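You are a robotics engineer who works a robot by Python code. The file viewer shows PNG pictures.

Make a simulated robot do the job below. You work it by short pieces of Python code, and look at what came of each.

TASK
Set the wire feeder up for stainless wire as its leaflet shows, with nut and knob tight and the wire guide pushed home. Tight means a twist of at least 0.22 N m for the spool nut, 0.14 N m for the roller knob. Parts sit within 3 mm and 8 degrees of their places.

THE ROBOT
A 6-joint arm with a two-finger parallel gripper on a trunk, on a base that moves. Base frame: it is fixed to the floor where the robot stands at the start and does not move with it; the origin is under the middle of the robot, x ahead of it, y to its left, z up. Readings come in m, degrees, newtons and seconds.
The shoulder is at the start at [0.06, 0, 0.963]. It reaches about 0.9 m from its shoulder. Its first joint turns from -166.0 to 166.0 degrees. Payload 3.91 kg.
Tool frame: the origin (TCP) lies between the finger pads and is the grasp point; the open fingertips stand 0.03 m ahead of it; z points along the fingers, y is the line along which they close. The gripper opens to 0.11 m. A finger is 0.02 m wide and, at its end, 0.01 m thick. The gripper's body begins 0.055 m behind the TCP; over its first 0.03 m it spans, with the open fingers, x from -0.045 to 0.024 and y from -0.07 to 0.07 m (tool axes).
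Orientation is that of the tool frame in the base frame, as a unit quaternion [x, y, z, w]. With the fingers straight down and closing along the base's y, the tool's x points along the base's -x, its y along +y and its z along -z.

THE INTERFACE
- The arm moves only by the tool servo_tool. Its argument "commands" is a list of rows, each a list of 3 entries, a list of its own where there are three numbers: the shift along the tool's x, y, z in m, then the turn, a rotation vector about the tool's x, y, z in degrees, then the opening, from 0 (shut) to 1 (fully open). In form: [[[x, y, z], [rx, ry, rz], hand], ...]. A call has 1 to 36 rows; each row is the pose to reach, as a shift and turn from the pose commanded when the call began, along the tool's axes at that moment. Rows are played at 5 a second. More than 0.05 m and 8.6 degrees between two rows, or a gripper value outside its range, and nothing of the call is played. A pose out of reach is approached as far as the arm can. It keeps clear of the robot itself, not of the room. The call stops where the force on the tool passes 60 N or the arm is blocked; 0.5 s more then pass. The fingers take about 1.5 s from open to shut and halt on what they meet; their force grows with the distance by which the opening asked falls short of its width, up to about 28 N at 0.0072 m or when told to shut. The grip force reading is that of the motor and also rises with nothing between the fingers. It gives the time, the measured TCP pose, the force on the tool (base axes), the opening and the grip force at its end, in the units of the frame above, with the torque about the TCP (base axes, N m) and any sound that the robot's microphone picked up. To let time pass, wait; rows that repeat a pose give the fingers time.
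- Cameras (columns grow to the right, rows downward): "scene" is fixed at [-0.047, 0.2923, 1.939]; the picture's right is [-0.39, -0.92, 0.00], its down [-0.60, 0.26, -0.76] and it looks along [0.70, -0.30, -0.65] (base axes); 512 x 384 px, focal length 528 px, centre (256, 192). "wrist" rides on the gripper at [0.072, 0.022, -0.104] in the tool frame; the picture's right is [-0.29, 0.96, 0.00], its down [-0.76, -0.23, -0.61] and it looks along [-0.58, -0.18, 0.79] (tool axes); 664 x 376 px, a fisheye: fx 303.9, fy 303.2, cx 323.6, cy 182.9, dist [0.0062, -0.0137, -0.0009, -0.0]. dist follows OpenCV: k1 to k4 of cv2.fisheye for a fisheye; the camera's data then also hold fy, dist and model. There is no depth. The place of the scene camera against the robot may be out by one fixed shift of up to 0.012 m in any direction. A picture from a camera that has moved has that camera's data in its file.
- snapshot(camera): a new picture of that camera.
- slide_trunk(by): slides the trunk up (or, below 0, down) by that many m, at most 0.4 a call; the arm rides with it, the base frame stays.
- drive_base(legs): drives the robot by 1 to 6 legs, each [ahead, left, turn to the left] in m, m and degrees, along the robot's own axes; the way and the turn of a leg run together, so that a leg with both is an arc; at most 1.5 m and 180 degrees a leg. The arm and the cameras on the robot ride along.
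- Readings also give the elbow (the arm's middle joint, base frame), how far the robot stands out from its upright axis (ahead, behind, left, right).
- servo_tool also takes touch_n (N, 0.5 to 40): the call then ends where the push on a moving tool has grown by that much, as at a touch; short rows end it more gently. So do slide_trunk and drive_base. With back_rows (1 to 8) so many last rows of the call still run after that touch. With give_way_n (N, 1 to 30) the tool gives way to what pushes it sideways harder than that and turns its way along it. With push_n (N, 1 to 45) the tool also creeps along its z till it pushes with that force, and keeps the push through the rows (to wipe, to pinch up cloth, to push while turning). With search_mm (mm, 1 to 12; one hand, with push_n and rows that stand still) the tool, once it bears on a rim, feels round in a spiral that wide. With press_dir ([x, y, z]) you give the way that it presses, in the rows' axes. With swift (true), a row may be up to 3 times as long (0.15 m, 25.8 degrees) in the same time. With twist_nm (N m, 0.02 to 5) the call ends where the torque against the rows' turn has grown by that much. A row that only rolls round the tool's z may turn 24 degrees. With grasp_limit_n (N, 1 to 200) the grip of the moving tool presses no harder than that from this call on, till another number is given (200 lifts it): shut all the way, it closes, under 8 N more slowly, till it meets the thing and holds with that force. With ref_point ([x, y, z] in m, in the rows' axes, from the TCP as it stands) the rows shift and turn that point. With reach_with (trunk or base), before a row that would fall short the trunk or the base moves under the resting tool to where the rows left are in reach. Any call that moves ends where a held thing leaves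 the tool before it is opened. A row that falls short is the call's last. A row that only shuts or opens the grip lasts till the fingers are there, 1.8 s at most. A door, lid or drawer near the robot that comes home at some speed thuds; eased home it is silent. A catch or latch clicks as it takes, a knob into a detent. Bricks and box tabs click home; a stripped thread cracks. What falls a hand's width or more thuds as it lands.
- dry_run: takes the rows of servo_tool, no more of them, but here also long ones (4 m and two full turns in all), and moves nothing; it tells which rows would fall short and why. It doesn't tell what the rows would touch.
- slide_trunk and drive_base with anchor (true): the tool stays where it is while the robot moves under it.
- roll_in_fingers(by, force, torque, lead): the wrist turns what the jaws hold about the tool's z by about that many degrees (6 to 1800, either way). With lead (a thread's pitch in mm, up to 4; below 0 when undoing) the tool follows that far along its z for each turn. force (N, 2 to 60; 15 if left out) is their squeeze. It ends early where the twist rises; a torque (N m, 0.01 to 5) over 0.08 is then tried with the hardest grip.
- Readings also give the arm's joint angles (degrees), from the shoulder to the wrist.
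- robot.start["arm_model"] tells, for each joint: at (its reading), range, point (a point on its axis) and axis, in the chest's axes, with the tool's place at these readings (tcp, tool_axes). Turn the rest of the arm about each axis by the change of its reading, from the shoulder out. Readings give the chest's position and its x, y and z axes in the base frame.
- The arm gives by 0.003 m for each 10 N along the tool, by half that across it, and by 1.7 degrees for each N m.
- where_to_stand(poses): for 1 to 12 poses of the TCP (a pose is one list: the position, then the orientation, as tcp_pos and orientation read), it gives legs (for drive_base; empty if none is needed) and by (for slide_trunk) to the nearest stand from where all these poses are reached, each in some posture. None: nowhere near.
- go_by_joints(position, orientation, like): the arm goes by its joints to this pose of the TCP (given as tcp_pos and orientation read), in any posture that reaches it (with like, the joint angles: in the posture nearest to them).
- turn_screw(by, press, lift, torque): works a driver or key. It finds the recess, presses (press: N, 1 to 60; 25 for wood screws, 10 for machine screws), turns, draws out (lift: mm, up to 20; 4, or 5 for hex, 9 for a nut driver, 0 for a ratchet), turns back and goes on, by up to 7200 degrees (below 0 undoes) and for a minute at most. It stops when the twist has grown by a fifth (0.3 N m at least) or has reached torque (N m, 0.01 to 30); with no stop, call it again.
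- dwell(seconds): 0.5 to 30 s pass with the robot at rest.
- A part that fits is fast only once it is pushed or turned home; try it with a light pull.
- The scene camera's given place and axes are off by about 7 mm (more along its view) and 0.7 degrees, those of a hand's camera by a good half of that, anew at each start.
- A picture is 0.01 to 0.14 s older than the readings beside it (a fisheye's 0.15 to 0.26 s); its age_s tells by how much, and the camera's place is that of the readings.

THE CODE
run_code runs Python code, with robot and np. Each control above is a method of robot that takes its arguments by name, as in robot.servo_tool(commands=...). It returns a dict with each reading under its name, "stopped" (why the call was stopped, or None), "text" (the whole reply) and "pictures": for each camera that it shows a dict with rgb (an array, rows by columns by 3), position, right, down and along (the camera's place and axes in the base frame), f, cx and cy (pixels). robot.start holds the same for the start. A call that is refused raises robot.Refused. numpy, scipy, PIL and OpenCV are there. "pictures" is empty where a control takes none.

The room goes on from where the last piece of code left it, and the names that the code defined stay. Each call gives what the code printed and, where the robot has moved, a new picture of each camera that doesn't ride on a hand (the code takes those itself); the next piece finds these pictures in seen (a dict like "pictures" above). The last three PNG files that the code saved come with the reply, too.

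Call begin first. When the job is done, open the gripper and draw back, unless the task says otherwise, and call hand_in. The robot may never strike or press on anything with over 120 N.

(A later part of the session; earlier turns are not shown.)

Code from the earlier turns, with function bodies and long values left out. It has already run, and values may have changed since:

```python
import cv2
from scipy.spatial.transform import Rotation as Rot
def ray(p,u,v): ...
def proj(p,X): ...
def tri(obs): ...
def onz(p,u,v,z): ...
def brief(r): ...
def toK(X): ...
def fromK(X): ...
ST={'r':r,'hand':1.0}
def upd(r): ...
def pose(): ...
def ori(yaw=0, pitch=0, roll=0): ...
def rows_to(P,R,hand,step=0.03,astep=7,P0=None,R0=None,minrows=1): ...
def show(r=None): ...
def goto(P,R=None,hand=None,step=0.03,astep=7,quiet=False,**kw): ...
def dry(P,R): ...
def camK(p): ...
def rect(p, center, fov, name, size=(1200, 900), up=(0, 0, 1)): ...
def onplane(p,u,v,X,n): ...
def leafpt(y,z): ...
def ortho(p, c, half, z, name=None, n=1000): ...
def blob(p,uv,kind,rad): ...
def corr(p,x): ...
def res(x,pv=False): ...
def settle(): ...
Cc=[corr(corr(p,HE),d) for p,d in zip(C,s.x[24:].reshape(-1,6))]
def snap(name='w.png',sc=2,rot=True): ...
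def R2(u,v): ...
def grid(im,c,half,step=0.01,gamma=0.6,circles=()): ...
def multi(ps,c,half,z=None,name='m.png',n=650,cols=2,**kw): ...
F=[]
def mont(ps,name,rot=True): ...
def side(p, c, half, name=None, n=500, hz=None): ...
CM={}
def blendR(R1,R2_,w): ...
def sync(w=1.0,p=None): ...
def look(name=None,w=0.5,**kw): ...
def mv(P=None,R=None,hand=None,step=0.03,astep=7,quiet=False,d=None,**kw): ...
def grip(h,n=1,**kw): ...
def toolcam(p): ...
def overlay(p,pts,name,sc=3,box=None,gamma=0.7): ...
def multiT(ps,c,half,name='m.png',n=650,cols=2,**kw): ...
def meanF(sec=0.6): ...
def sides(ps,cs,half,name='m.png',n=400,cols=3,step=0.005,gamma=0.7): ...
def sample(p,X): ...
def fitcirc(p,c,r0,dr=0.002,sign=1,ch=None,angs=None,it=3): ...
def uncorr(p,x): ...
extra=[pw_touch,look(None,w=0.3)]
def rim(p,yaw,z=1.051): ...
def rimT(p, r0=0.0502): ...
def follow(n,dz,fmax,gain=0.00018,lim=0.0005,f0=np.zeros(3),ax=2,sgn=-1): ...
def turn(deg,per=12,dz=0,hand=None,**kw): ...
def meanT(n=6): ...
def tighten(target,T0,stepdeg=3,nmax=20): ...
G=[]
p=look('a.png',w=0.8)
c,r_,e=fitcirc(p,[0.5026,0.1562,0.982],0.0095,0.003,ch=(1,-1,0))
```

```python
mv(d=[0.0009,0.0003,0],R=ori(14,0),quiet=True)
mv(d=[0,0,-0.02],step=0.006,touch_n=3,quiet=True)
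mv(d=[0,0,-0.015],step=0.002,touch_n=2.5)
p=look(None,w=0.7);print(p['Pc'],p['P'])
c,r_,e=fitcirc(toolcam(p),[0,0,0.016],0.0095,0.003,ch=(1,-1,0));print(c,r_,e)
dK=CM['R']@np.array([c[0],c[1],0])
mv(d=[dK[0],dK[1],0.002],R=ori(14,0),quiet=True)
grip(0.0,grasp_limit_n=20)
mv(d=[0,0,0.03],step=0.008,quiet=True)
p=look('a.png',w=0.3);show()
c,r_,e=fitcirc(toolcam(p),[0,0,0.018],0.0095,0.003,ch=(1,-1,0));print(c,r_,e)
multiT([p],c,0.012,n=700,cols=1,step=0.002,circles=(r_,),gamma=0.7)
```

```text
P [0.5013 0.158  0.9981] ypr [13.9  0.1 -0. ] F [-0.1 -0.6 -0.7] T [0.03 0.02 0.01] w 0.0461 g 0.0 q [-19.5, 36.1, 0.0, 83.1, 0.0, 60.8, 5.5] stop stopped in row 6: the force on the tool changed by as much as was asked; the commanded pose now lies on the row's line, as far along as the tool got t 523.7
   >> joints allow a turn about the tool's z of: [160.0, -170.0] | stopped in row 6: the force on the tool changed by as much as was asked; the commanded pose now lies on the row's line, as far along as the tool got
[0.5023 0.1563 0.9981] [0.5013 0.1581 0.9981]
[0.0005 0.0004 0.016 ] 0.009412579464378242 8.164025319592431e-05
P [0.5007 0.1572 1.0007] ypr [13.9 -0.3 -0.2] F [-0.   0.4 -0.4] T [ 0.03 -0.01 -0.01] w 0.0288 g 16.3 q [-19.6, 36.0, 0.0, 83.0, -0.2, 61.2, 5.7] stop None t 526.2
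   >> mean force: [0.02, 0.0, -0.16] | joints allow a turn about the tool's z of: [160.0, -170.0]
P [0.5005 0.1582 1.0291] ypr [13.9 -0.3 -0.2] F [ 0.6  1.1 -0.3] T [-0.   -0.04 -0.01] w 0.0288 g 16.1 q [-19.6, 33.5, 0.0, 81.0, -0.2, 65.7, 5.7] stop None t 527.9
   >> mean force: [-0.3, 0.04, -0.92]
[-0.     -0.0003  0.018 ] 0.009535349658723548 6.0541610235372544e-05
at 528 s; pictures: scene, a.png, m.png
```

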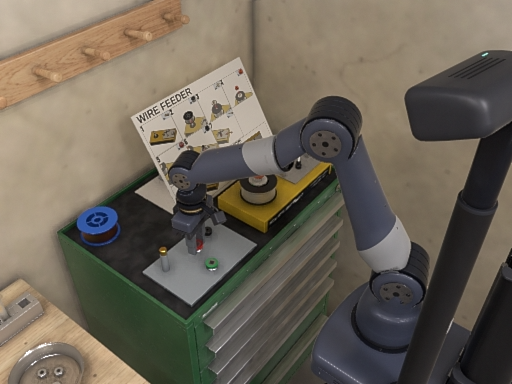

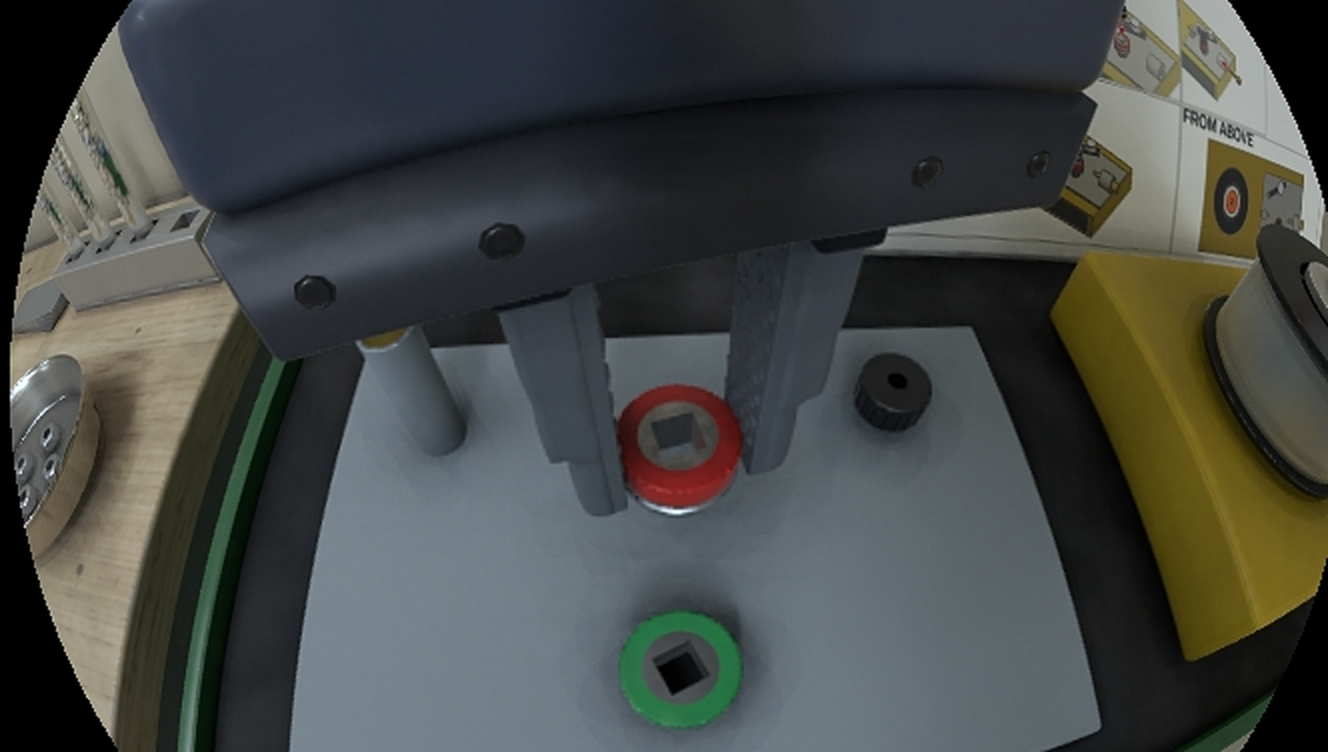

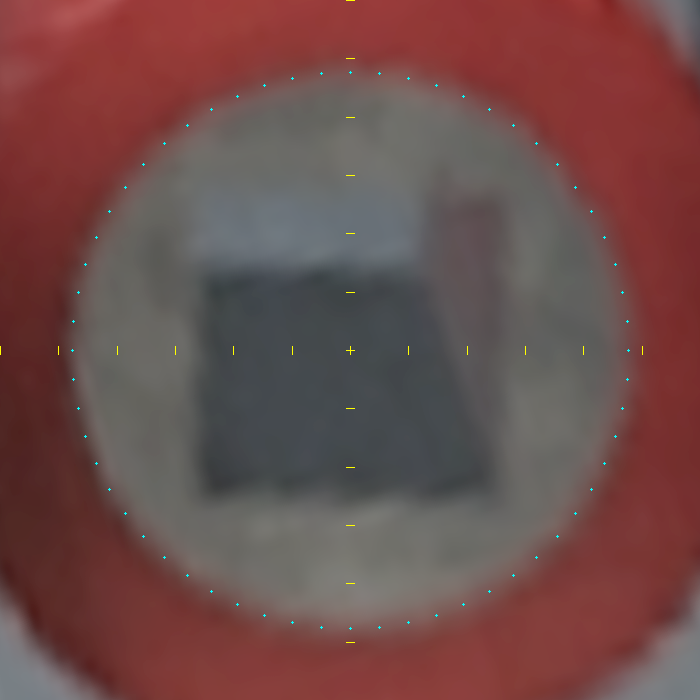

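```python
mv([0.49,0.156,1.15],quiet=True)
mv([0.4852,-0.2455,1.15],ori(0,0),quiet=True)
mv([0.4852,-0.2455,1.084],step=0.012,quiet=True)
p=look('a.png',w=0);show();print(p['Pc'],[g['Pc'] for g in G])
multi([G[0],p],np.array([0.4856,-0.2461,1.012]),0.02,n=600,step=0.002,circles=(0.009,),gamma=0.6,name='b.png')
def regshift(pa,pb,c,half,z,mask=None,n=300):
    A=ortho(pa,c,half,z,None,n).mean(-1).astype(np.float32);B=ortho(pb,c,half,z,None,n).mean(-1).astype(np.float32)
    W=np.eye(2,3,dtype=np.float32)
    cc,W=cv2.findTransformECC(A,B,W,cv2.MOTION_TRANSLATION,(3,100,1e-6),None,5)
    s_=2*half/n
    return np.array([-W[1,2]*s_,-W[0,2]*s_]),cc
print(regshift(G[0],p,[0.451,-0.18],0.014,1.008))
```

```text
P [ 0.4844 -0.2452  1.0831] ypr [ 0.3 -0.2  0.3] F [ 0.3 -0.3 -1.3] T [0.01 0.   0.01] w 0.0288 g 16.3 q [30.1, 33.3, 0.0, 71.4, 0.2, 75.5, -30.5] stop None t 535.4
   >> mean force: [0.03, -0.07, -0.69]
[ 0.486  -0.2471  1.0818] [array([ 0.4866, -0.2448,  1.0841]), array([ 0.4862, -0.2469,  1.0825]), array([ 0.4884, -0.2465,  1.0836]), array([ 0.4854, -0.246 ,  1.0835]), array([ 0.4851, -0.2455,  1.0836]), array([ 0.4861, -0.2451,  1.0835])]
(array([-0.0001, -0.0006], dtype=float32), 0.9485144826449563)
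at 535 s; pictures: scene, a.png, b.png
```

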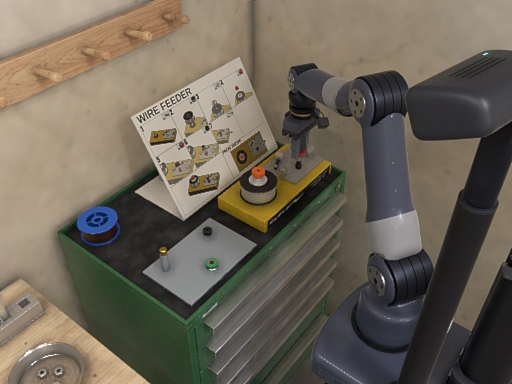

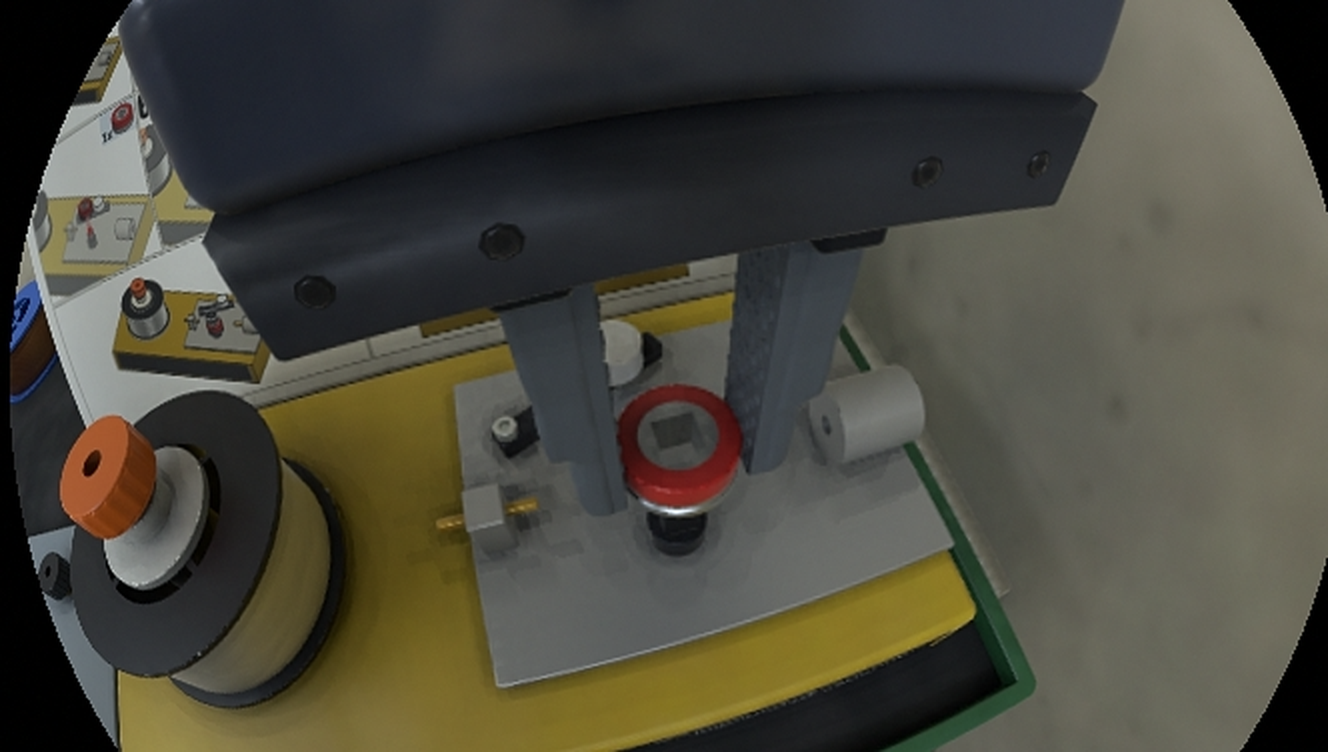

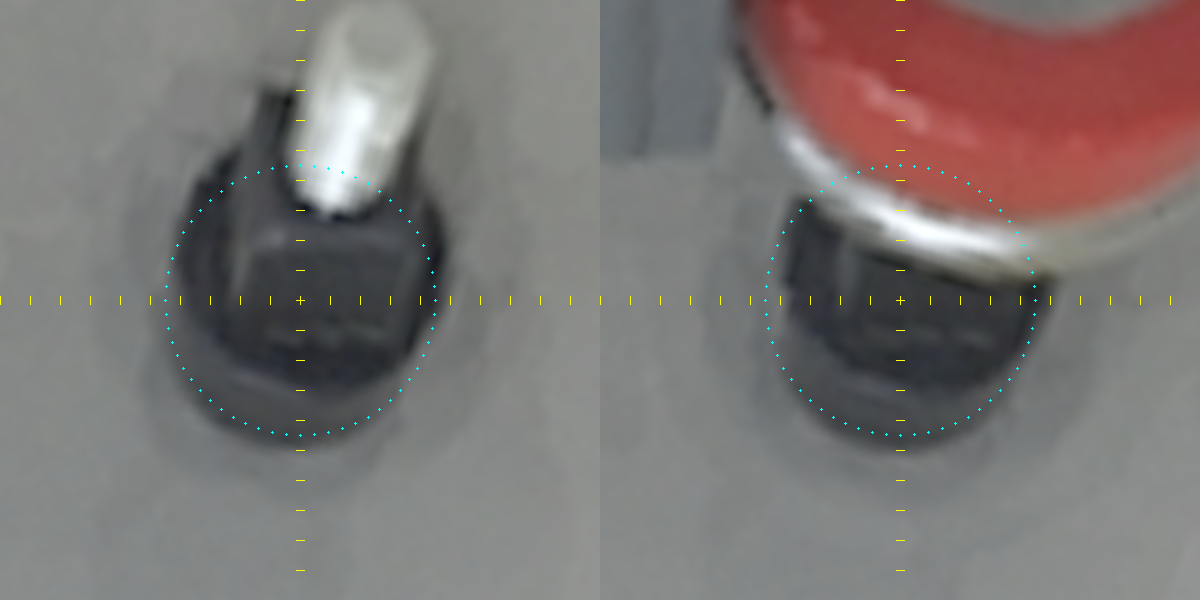

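```python
mv(d=[-0.0003,0.0008,0],R=ori(0,0),quiet=True)
mv(d=[0,0,-0.036],step=0.0015,touch_n=2.5);print(meanF())
p=look('a.png',w=0);print(p['Pc'],p['P'])
```

```text
P [ 0.4834 -0.2448  1.0624] ypr [ 0.3 -0.3  0.2] F [-0.4 -1.7 -1.1] T [-0.06  0.01  0.  ] w 0.0288 g 16.3 q [29.9, 34.4, 0.0, 73.6, 0.1, 72.2, -30.3] stop stopped in row 18: the force on the tool changed by as much as was asked; the commanded pose now lies on the row's line, as far along as the tool got t 539.7
   >> joints allow a turn about the tool's z of: [200.0, -140.0] | stopped in row 18: the force on the tool changed by as much as was asked; the commanded pose now lies on the row's line, as far along as the tool got
[ 0.0815 -2.204  -1.5   ]
[ 0.4855 -0.247   1.0617] [ 0.4847 -0.2448  1.0631]
at 541 s; pictures: scene, a.png
```

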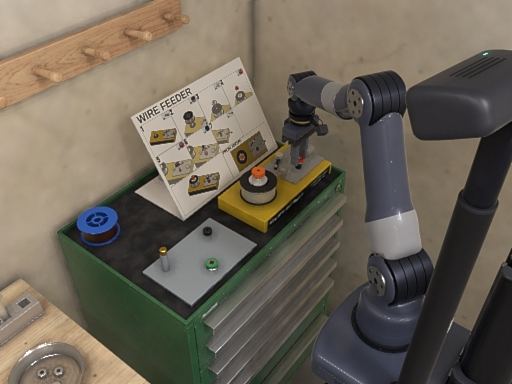

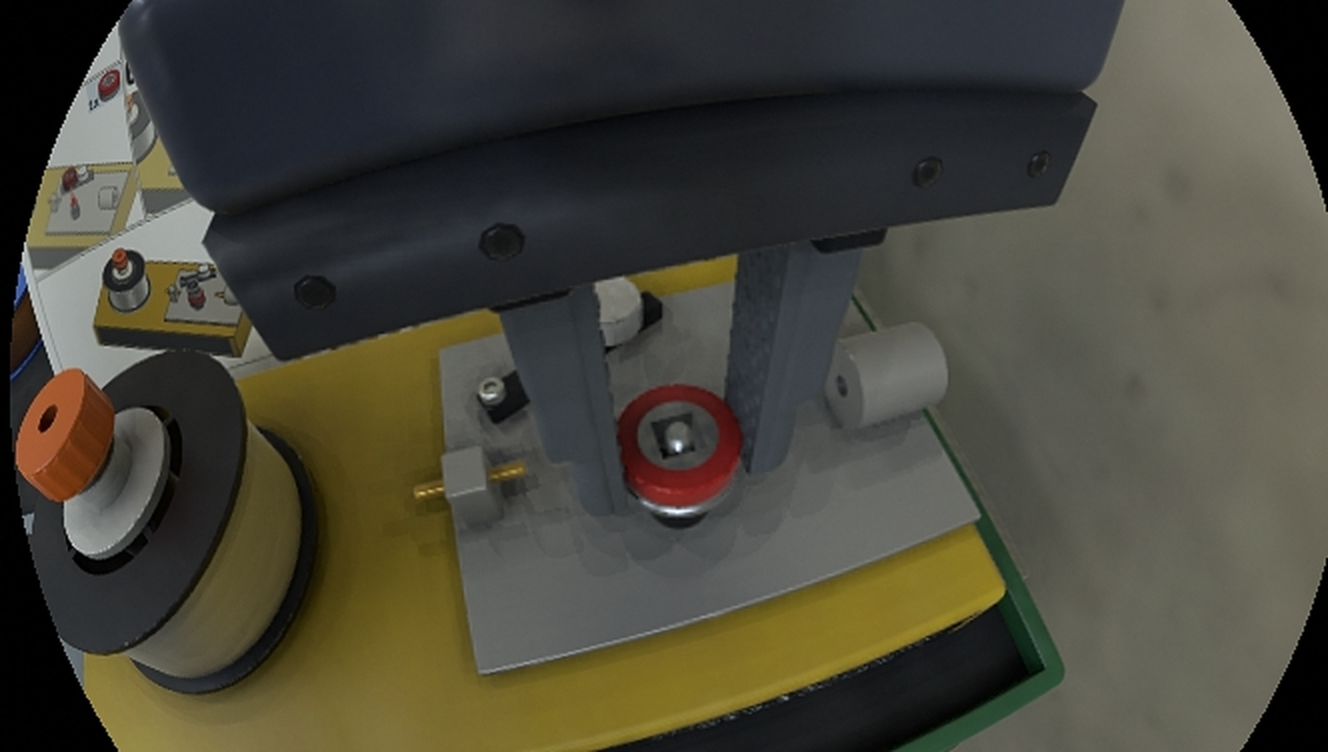

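```python
f=follow(16,0.001,3.5,gain=0.00012,lim=0.0003,f0=np.array([0,0,-0.7]))
p=look('a.png',w=0);print(p['Pc'],p['P'])
```

```text
[ 0.4842 -0.245   1.0629] [ 0.4834 -0.2449  1.0614] [ 0.5 -1.1  2. ] [-0.02 -0.04  0.  ]
[ 0.4846 -0.2442  1.0594] [ 0.4834 -0.245   1.0604] [ 0.3 -2.3  0.1] [-0.07  0.   -0.01]
[ 0.4844 -0.2443  1.0589] [ 0.4834 -0.2453  1.0594] [ 1.4 -0.8  0.8] [-0.   -0.07  0.03]
[ 0.4859 -0.2465  1.058 ] [ 0.4835 -0.2454  1.0584] [0.8 1.  0.3] [ 0.01 -0.02  0.05]
[ 0.4853 -0.2448  1.0563] [ 0.4836 -0.2453  1.0574] [-0.  -0.5  0.4] [0.   0.   0.03]
[ 0.4842 -0.245   1.0556] [ 0.4836 -0.2453  1.0564] [ 0.1  0.5 -0.1] [ 0.01 -0.   -0.05]
[ 0.4842 -0.245   1.0556] [ 0.4836 -0.2453  1.0554] [-0.3 -0.7  0.3] [-0.03  0.01 -0.01]
[ 0.4841 -0.2454  1.0541] [ 0.4836 -0.2454  1.0544] [0.1 0.4 0. ] [ 0.05  0.04 -0.02]
[ 0.4847 -0.2446  1.0529] [ 0.4836 -0.2454  1.0534] [-0.1 -0.   0.4] [-0.01  0.03 -0.01]
[ 0.4839 -0.245   1.0527] [ 0.4836 -0.2454  1.0524] [-0.1  0.7 -0. ] [ 0.03 -0.01  0.02]
[ 0.4851 -0.2456  1.0515] [ 0.4836 -0.2453  1.0514] [-1.7  0.3  0.4] [0.02 0.02 0.  ]
[ 0.4848 -0.2448  1.0499] [ 0.4834 -0.2453  1.0504] [-1.  -0.1  2.1] [ 0.02  0.01 -0.03]
[ 0.4848 -0.2447  1.0499] [ 0.4833 -0.2453  1.0494] [1.2 0.  4.1] [-0.01 -0.   -0.01]
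[ 0.4848 -0.2447  1.0499] [ 0.4834 -0.2453  1.0494] [0.9 0.2 4.1] [-0.04 -0.01 -0.01]
[ 0.4847 -0.2447  1.0499] [ 0.4835 -0.2453  1.0494] [1.2 0.2 3.9] [-0.01 -0.    0.02]
[ 0.4847 -0.2447  1.0499] [ 0.4837 -0.2453  1.0494] [ 1.  -0.2  3.7] [-0.04 -0.03  0.01]
[ 0.4855 -0.2466  1.05  ] [ 0.4846 -0.2448  1.0499]
at 559 s; pictures: scene, a.png
```

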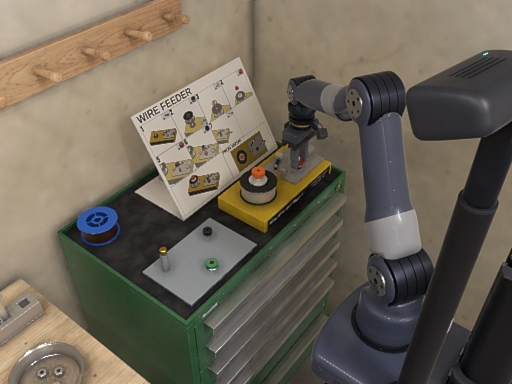

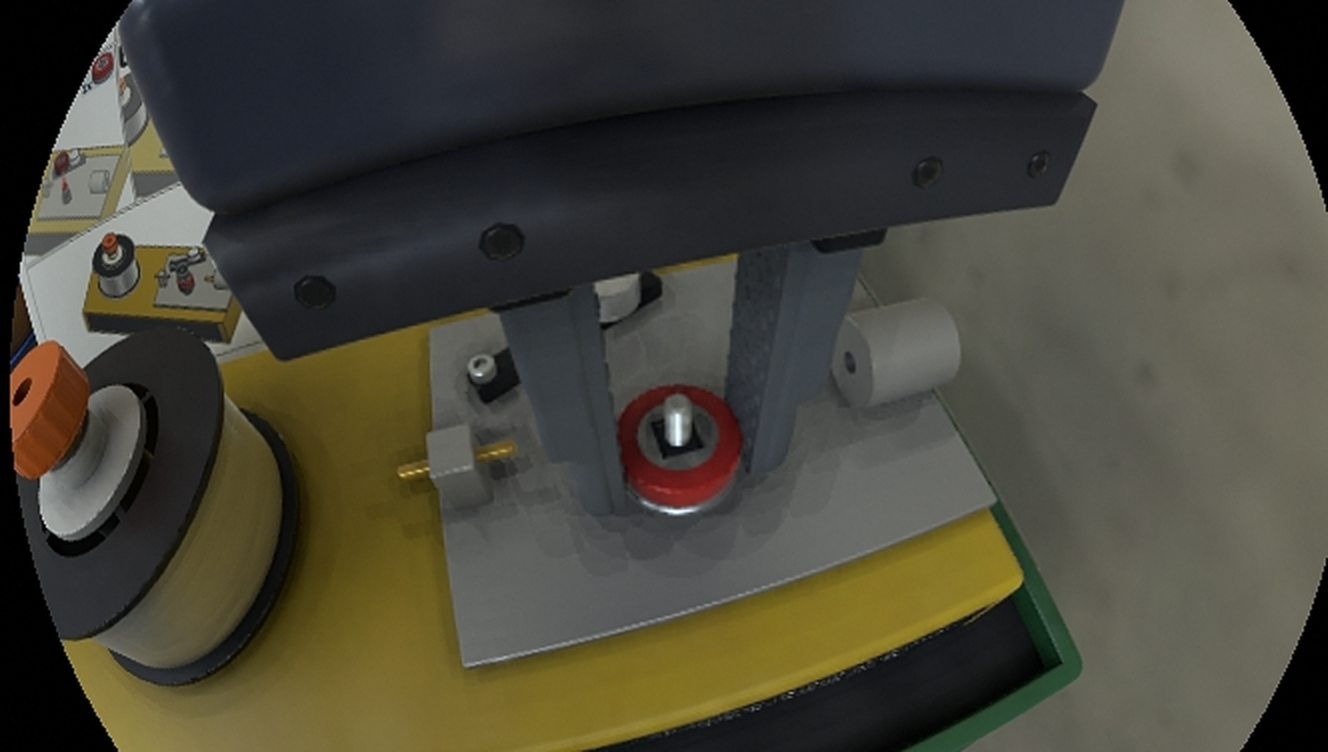

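```python
mv(d=[0,0,0.001],quiet=True)
grip(0.34,grasp_limit_n=200)
pRo=look(None,w=0)
print(fitcirc(toolcam(pRo),[0,0,0.018],0.0095,0.003,ch=(1,-1,0)),CM['P'],pRo['Pc'])
SHC=CM['P'].copy()
mv(d=[0,0,0.034],step=0.008,quiet=True);pRo2=look('b.png',w=0)
mv(d=[0,0,0.065],step=0.02,quiet=True);look(None,w=0.7)
mv([0.534,0.0839,1.15],ori(0,0),hand=0.36,quiet=True)
mv([0.534,0.0839,1.03],step=0.02,quiet=True);p=look('a.png',w=0.8);show()
c,r_,e=fitcirc(p,[0.5349,0.0839,0.986],0.0032,0.002);print(c,r_,e,c-p['Pc'])
multi([p],c,0.02,n=600,cols=1,step=0.002,circles=(r_,0.012),gamma=0.5,name='c.png')
```

```text
P [ 0.4847 -0.2444  1.0498] ypr [-0.2 -0.2  0.1] F [-0.3 -0.8  0.5] T [0.01 0.   0.  ] w 0.0369 g 0.0 q [29.9, 35.2, 0.0, 74.4, 0.1, 70.6, -29.8] stop None t 559.6
   >> mean force: [0.17, -0.28, 0.51] | joints allow a turn about the tool's z of: [200.0, -140.0]
(array([-0.0001, -0.0004,  0.018 ]), np.float64(0.009559249284260734), np.float64(6.652527533314474e-05)) [ 0.4837 -0.2453  1.0504] [ 0.4864 -0.2472  1.0489]
P [0.5328 0.0848 1.0319] ypr [0.2 0.2 0.3] F [ 0.7 -0.  -0.6] T [ 0.01  0.02 -0.04] w 0.0401 g 0.0 q [-9.9, 35.0, 0.0, 78.3, 0.2, 66.5, 9.5] stop None t 569.9
   >> mean force: [-0.35, 0.14, -0.02]
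[0.5344 0.0838 0.986 ] 0.00331367017291935 9.352528950227926e-05 [-0.0006  0.001  -0.0453]
at 570 s; pictures: scene, b.png, a.png, c.png
```

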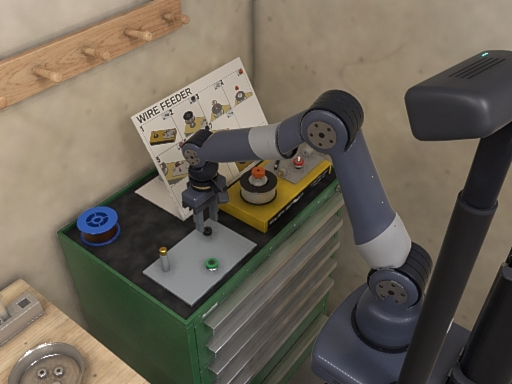

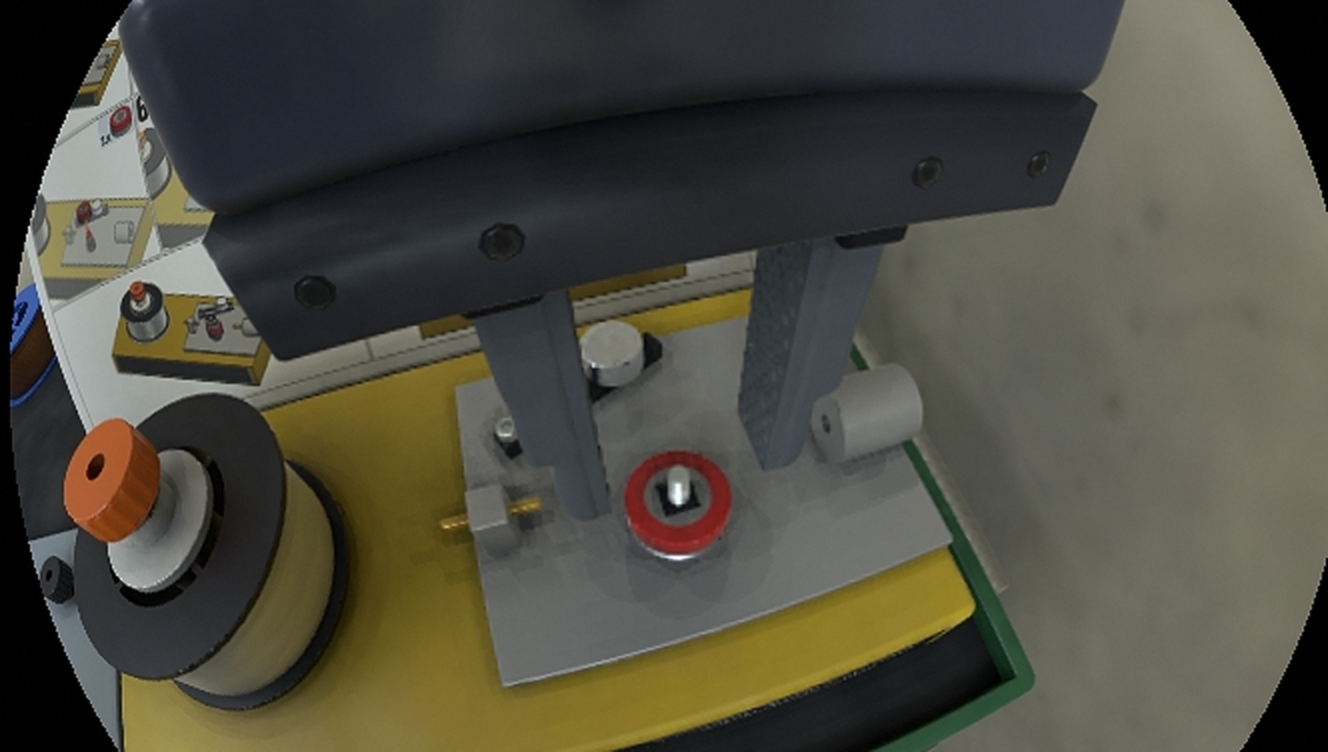

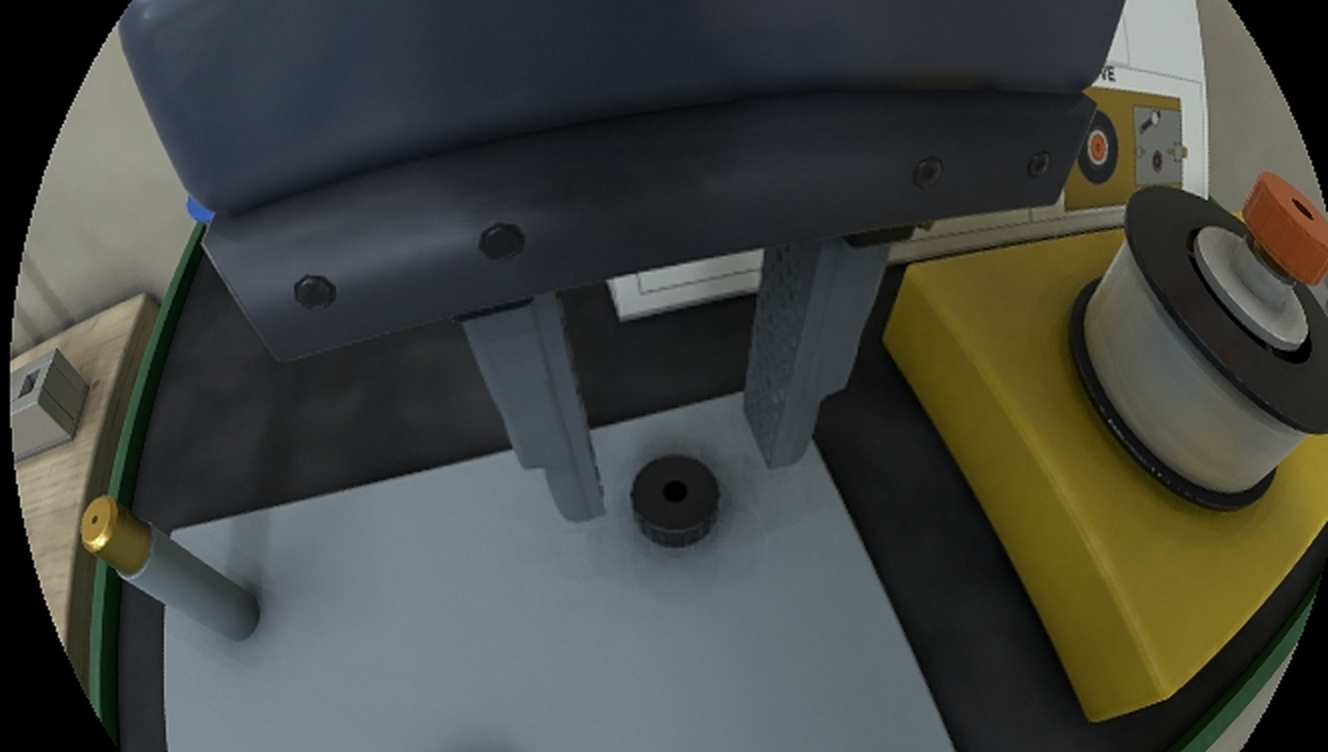

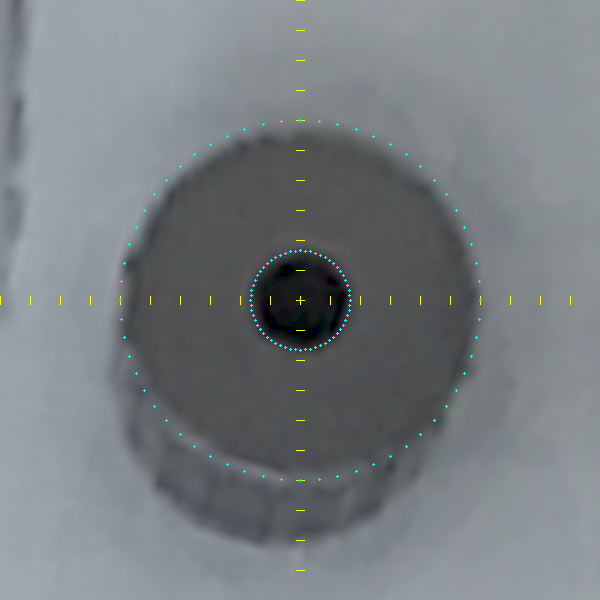

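```python
mv(d=[-0.0006,0.001,0],R=ori(0,0),quiet=True)
mv(d=[0,0,-0.026],step=0.006,touch_n=3,quiet=True)
mv(d=[0,0,-0.015],step=0.002,touch_n=2.5)
p=look(None,w=0.7);print(p['Pc'],p['P'])
c,r_,e=fitcirc(toolcam(p),[0,0,0.012],0.0033,0.002);print(c,r_,e)
dK=CM['R']@np.array([c[0],c[1],0])
mv(d=[dK[0],dK[1],0.005],R=ori(0,0),quiet=True)
grip(0.0,grasp_limit_n=20)
mv(d=[0,0,0.03],step=0.008,quiet=True)
p=look('a.png',w=0.3);show()
c,r_,e=fitcirc(toolcam(p),[0,0,0.017],0.0033,0.002);print(c,r_,e)
mv([0.52,0.084,1.15],quiet=True)
mv([0.4845,-0.2453,1.15],ori(0,0),quiet=True)
mv([0.4845,-0.2453,1.087],step=0.012,quiet=True)
p=look('b.png',w=0);show()
def redT(p):
    q=toolcam(p);c=np.array([0,0,p['Pc'][2]-1.031]);r0=0.015
    return fitcirc(q,c,r0,0.003,ch=(1,-1,0),sign=-1,angs=np.r_[np.arange(-100,100,5)])
print(redT(pRo2),redT(p),regshift(pRo2,p,[0.451,-0.18],0.014,1.008),pRo2['Pc'],p['Pc'])
```

```text
P [0.5334 0.0858 0.9975] ypr [-0.   0.1 -0. ] F [-0.2  1.3  1. ] T [-0.02  0.02  0.01] w 0.0401 g 0.1 q [-10.2, 37.6, 0.0, 80.6, -0.1, 61.6, 10.3] stop stopped in row 6: the force on the tool changed by as much as was asked; the commanded pose now lies on the row's line, as far along as the tool got t 573.7
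   >> joints allow a turn about the tool's z of: [160.0, -180.0] | stopped in row 6: the force on the tool changed by as much as was asked; the commanded pose now lies on the row's line, as far along as the tool got
[0.5345 0.0839 0.9984] [0.5334 0.0858 0.9976]
[-0.     -0.0002  0.012 ] 0.0032975555122414387 6.640615305102755e-05
P [0.5342 0.0869 1.004 ] ypr [-0.   0.2 -0.2] F [0.4 0.6 1.3] T [ 0.02 -0.01  0.01] w 0.0225 g 18.6 q [-10.3, 37.2, 0.0, 80.1, -0.3, 62.4, 10.4] stop None t 576.0
   >> mean force: [0.07, -0.09, 0.64] | joints allow a turn about the tool's z of: [160.0, -180.0]
P [0.5328 0.086  1.0323] ypr [-0.   0.2 -0.3] F [-0.1 -0.4 -0.9] T [-0.04 -0.01 -0.01] w 0.0225 g 18.5 q [-10.3, 34.8, 0.0, 78.4, -0.3, 66.6, 10.4] stop None t 577.8
   >> mean force: [0.09, 0.04, 0.16]
[ 0.0003 -0.0002  0.017 ] 0.003339230067227855 9.284425999491158e-05
P [ 0.484  -0.2454  1.0871] ypr [-0.   0.2 -0.3] F [ 0.6 -0.3  0.6] T [ 0.01 -0.02  0.01] w 0.0225 g 18.3 q [29.9, 32.6, 0.0, 71.6, -0.1, 75.5, -29.8] stop None t 584.7
   >> mean force: [-0.15, 0.1, -0.48]
(array([0.002 , 0.0001, 0.0525]), np.float64(0.014449856513494234), np.float64(0.0002572817760900176)) (array([0.0026, 0.0002, 0.0562]), np.float64(0.014358754770754253), np.float64(0.00013961097630982387)) (array([-0.    , -0.0002], dtype=float32), 0.9617124681576097) [ 0.4851 -0.2459  1.0835] [ 0.4854 -0.2455  1.0872]
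at 585 s; pictures: scene, a.png, b.png
```

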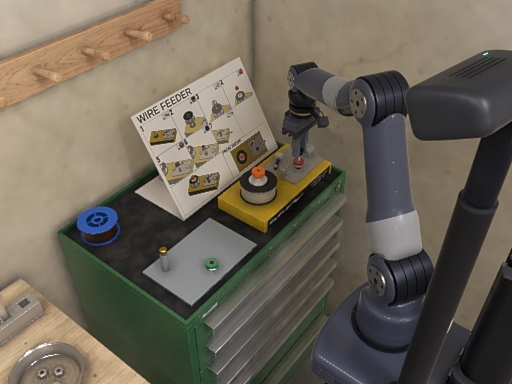

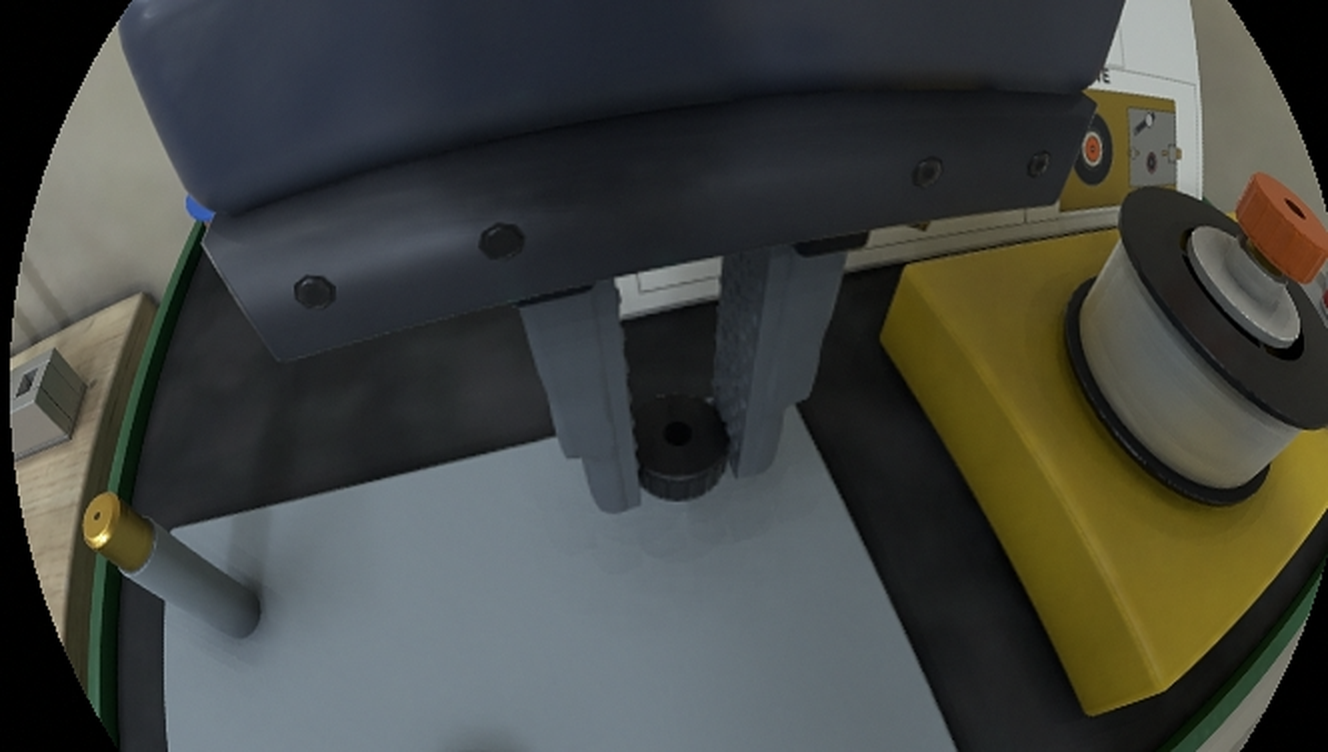

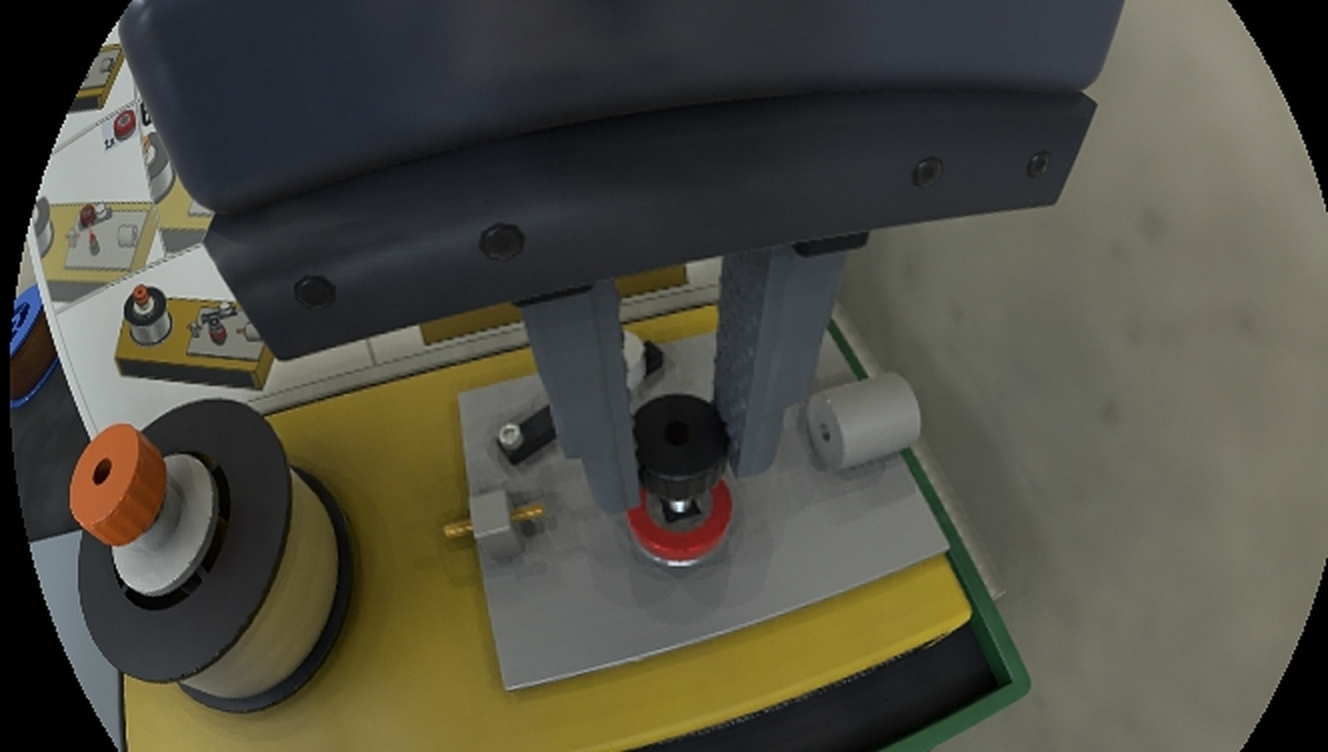

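```python
mv(d=[-0.0001,-0.0004,0],R=ori(0,0),quiet=True)
mv(d=[0,0,-0.02],step=0.001,touch_n=2.5);print(meanF())
f=follow(16,0.0008,3.0,gain=0.00012,lim=0.0003)
p=look('a.png',w=0);print(p['Pc'],p['P'])
print(fitcirc(toolcam(p),[0,0,0.017],0.0033,0.002))
```

```text
P [ 0.4845 -0.2457  1.0727] ypr [-0.   0.2 -0.4] F [-0.1 -2.  -1.4] T [-0.08 -0.    0.  ] w 0.0225 g 18.9 q [29.9, 33.4, 0.0, 73.0, -0.1, 73.2, -29.8] stop stopped in row 17: the force on the tool changed by as much as was asked; the commanded pose now lies on the row's line, as far along as the tool got t 588.9
   >> joints allow a turn about the tool's z of: [200.0, -140.0] | stopped in row 17: the force on the tool changed by as much as was asked; the commanded pose now lies on the row's line, as far along as the tool got
[ 0.0433 -2.0015 -1.47  ]
[ 0.4845 -0.2457  1.0727] [ 0.4844 -0.2459  1.0719] [ 1.4 -1.   0.9] [-0.04 -0.09  0.02]
[ 0.4845 -0.2457  1.0727] [ 0.4845 -0.246   1.0711] [ 1.  -1.5  3.9] [-0.01 -0.05  0.  ]
[ 0.4845 -0.2457  1.0727] [ 0.4846 -0.2462  1.0711] [0.7 1.1 4.1] [-0.02 -0.02 -0.02]
[ 0.4845 -0.2457  1.0727] [ 0.4847 -0.246   1.0711] [-0.8  0.5  3.8] [-0.    0.01  0.03]
[ 0.4845 -0.2457  1.0727] [ 0.4846 -0.246   1.0711] [-1.4  0.   4. ] [-0.04 -0.05  0.01]
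[ 0.4845 -0.2457  1.0727] [ 0.4845 -0.246   1.0711] [-1.   0.2  3.6] [ 0.02 -0.03 -0.01]
[ 0.4845 -0.2457  1.0727] [ 0.4844 -0.246   1.0711] [ 2.4 -0.1  4. ] [-0.02 -0.06  0.01]
[ 0.4845 -0.2457  1.0727] [ 0.4846 -0.246   1.0711] [-1.1  0.4  3.7] [ 0.   -0.01  0.  ]
[ 0.4845 -0.2457  1.0727] [ 0.4845 -0.246   1.0711] [-1.   0.2  3.7] [ 0.01 -0.04  0.03]
[ 0.4845 -0.2457  1.0727] [ 0.4844 -0.246   1.0711] [-1.  -0.2  3.6] [ 0.04 -0.03  0.01]
[ 0.4845 -0.2457  1.0727] [ 0.4843 -0.246   1.0711] [ 0.4 -1.7  4. ] [-0.06 -0.03  0.01]
[ 0.4845 -0.2457  1.0727] [ 0.4843 -0.2462  1.0711] [ 0.5 -2.3  3.9] [-0.01 -0.02  0.02]
[ 0.4845 -0.2457  1.0727] [ 0.4843 -0.2465  1.0711] [0.8 1.5 3.9] [-0.   -0.02 -0.01]
[ 0.4845 -0.2457  1.0727] [ 0.4844 -0.2463  1.0711] [0.6 1.3 3.8] [ 0.01 -0.    0.01]
[ 0.4845 -0.2457  1.0727] [ 0.4844 -0.2462  1.0711] [ 0.5 -1.4  3.8] [-0.03 -0.01 -0.01]
[ 0.4845 -0.2457  1.0727] [ 0.4844 -0.2463  1.0711] [0.4 1.2 3.9] [ 0.   -0.01 -0.03]
[ 0.4849 -0.245   1.0732] [ 0.4845 -0.2457  1.0727]
(array([-0.0002, -0.0002,  0.017 ]), np.float64(0.0028061425494095445), np.float64(0.00019559793575108972))
at 606 s; pictures: scene, a.png
```

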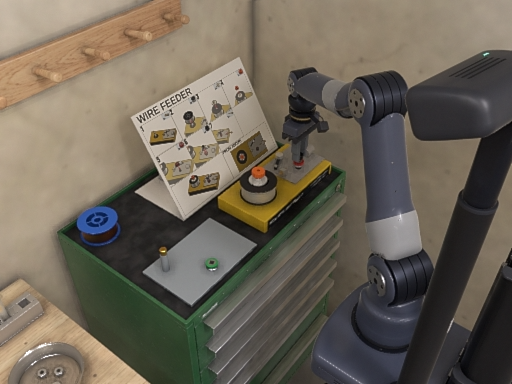

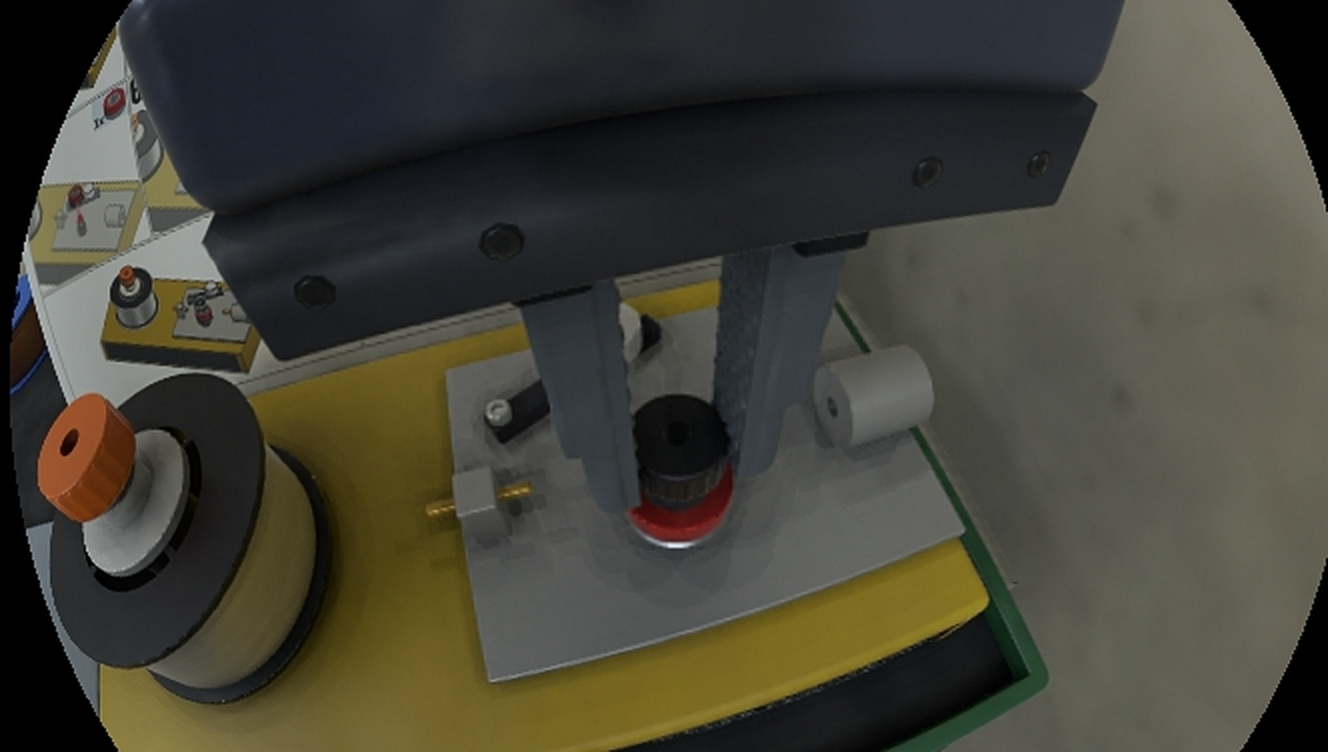

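```python
r=turn(180,per=10,twist_nm=0.1);print(meanF(),ST['r']['ft_torque'])
for i in range(4):
    mv(d=[0,0,0.0008],quiet=True);f=meanF();print(pose()[0],f,ST['r']['ft_torque'])
    if f[2]<-2: break
```

```text
P [ 0.4845 -0.2457  1.0722] ypr [180.  -0.   0.] F [ 1.9 -0.   3.6] T [ 0.02 -0.    0.02] w 0.0225 g 18.7 q [30.0, 33.6, 0.0, 72.9, 0.1, 73.4, 149.8] stop None t 609.6
   >> joints allow a turn about the tool's z of: [20.0, -320.0]
[ 2.5214 -0.4879  4.05  ] [0.0, 0.01, 0.05]
[ 0.4846 -0.2458  1.0722] [-1.617   0.2263  1.58  ] [-0.01, -0.01, 0.02]
[ 0.4846 -0.2458  1.0722] [-2.4251  0.1403 -1.5   ] [0.01, 0.01, 0.01]
[ 0.4846 -0.2459  1.0722] [-0.7698  2.0874 -4.54  ] [0.02, 0.03, 0.0]
at 613 s; pictures: scene
```

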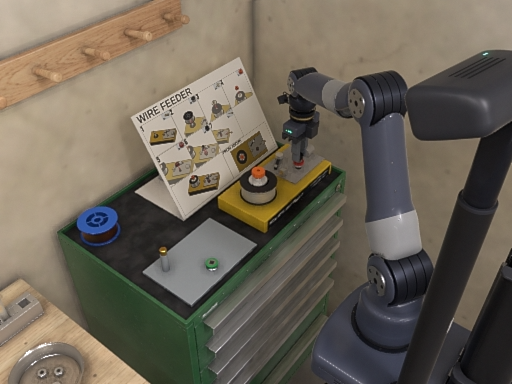

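```python
mv(d=[0,0,-0.0012],quiet=True)
grip(0.31,grasp_limit_n=200)
turn(-180,per=20)
p=look(None,w=0);print(p['Pc'],p['P'],fitcirc(toolcam(p),[0,0,0.017],0.0033,0.002))
r=upd(robot.roll_in_fingers(by=1080,force=12,torque=0.07,lead=1.0));sync();show()
p=look('a.png',w=0);print(p['Pc'],p['P'],fitcirc(toolcam(p),[0,0,0.017],0.0033,0.002))
```

```text
P [ 0.4847 -0.2454  1.0735] ypr [180.  -0.   0.] F [-0.2  0.5 -0.1] T [-0.02  0.    0.01] w 0.0346 g 0.1 q [30.0, 33.7, 0.0, 72.6, 0.1, 73.7, 149.9] stop None t 613.9
   >> mean force: [-0.65, 0.23, -0.84] | joints allow a turn about the tool's z of: [20.0, -320.0]
P [ 0.4835 -0.2449  1.0728] ypr [ 0.1  0.1 -0. ] F [ 0.1  0.5 -0.5] T [-0.04 -0.    0.01] w 0.0346 g 0.1 q [30.0, 33.6, 0.0, 72.8, 0.1, 73.4, -30.3] stop None t 616.2
   >> joints allow a turn about the tool's z of: [200.0, -140.0]
[ 0.4855 -0.2474  1.0721] [ 0.4834 -0.245   1.0728] (array([0.0005, 0.0003, 0.017 ]), np.float64(0.0031772799792991625), np.float64(0.000147704070357044))
P [ 0.4848 -0.2461  1.0701] ypr [-179.9   -0.3   -0.3] F [ 0.7 -0.7  0.2] T [-0.02  0.    0.01] w 0.036 g 0.0 q [30.2, 33.7, 0.0, 73.1, 0.5, 73.0, 149.4] stop None t 672.6
   >> mean force: [-0.06, -0.12, -0.25] | fingers rolled: 1080.0 | strokes: 7
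[ 0.4856 -0.2477  1.0687] [ 0.4847 -0.2461  1.0701] (array([ 0.001 , -0.0002,  0.017 ]), np.float64(0.0032484360399546493), np.float64(5.41332935707255e-05))
at 673 s; pictures: scene, a.png
```

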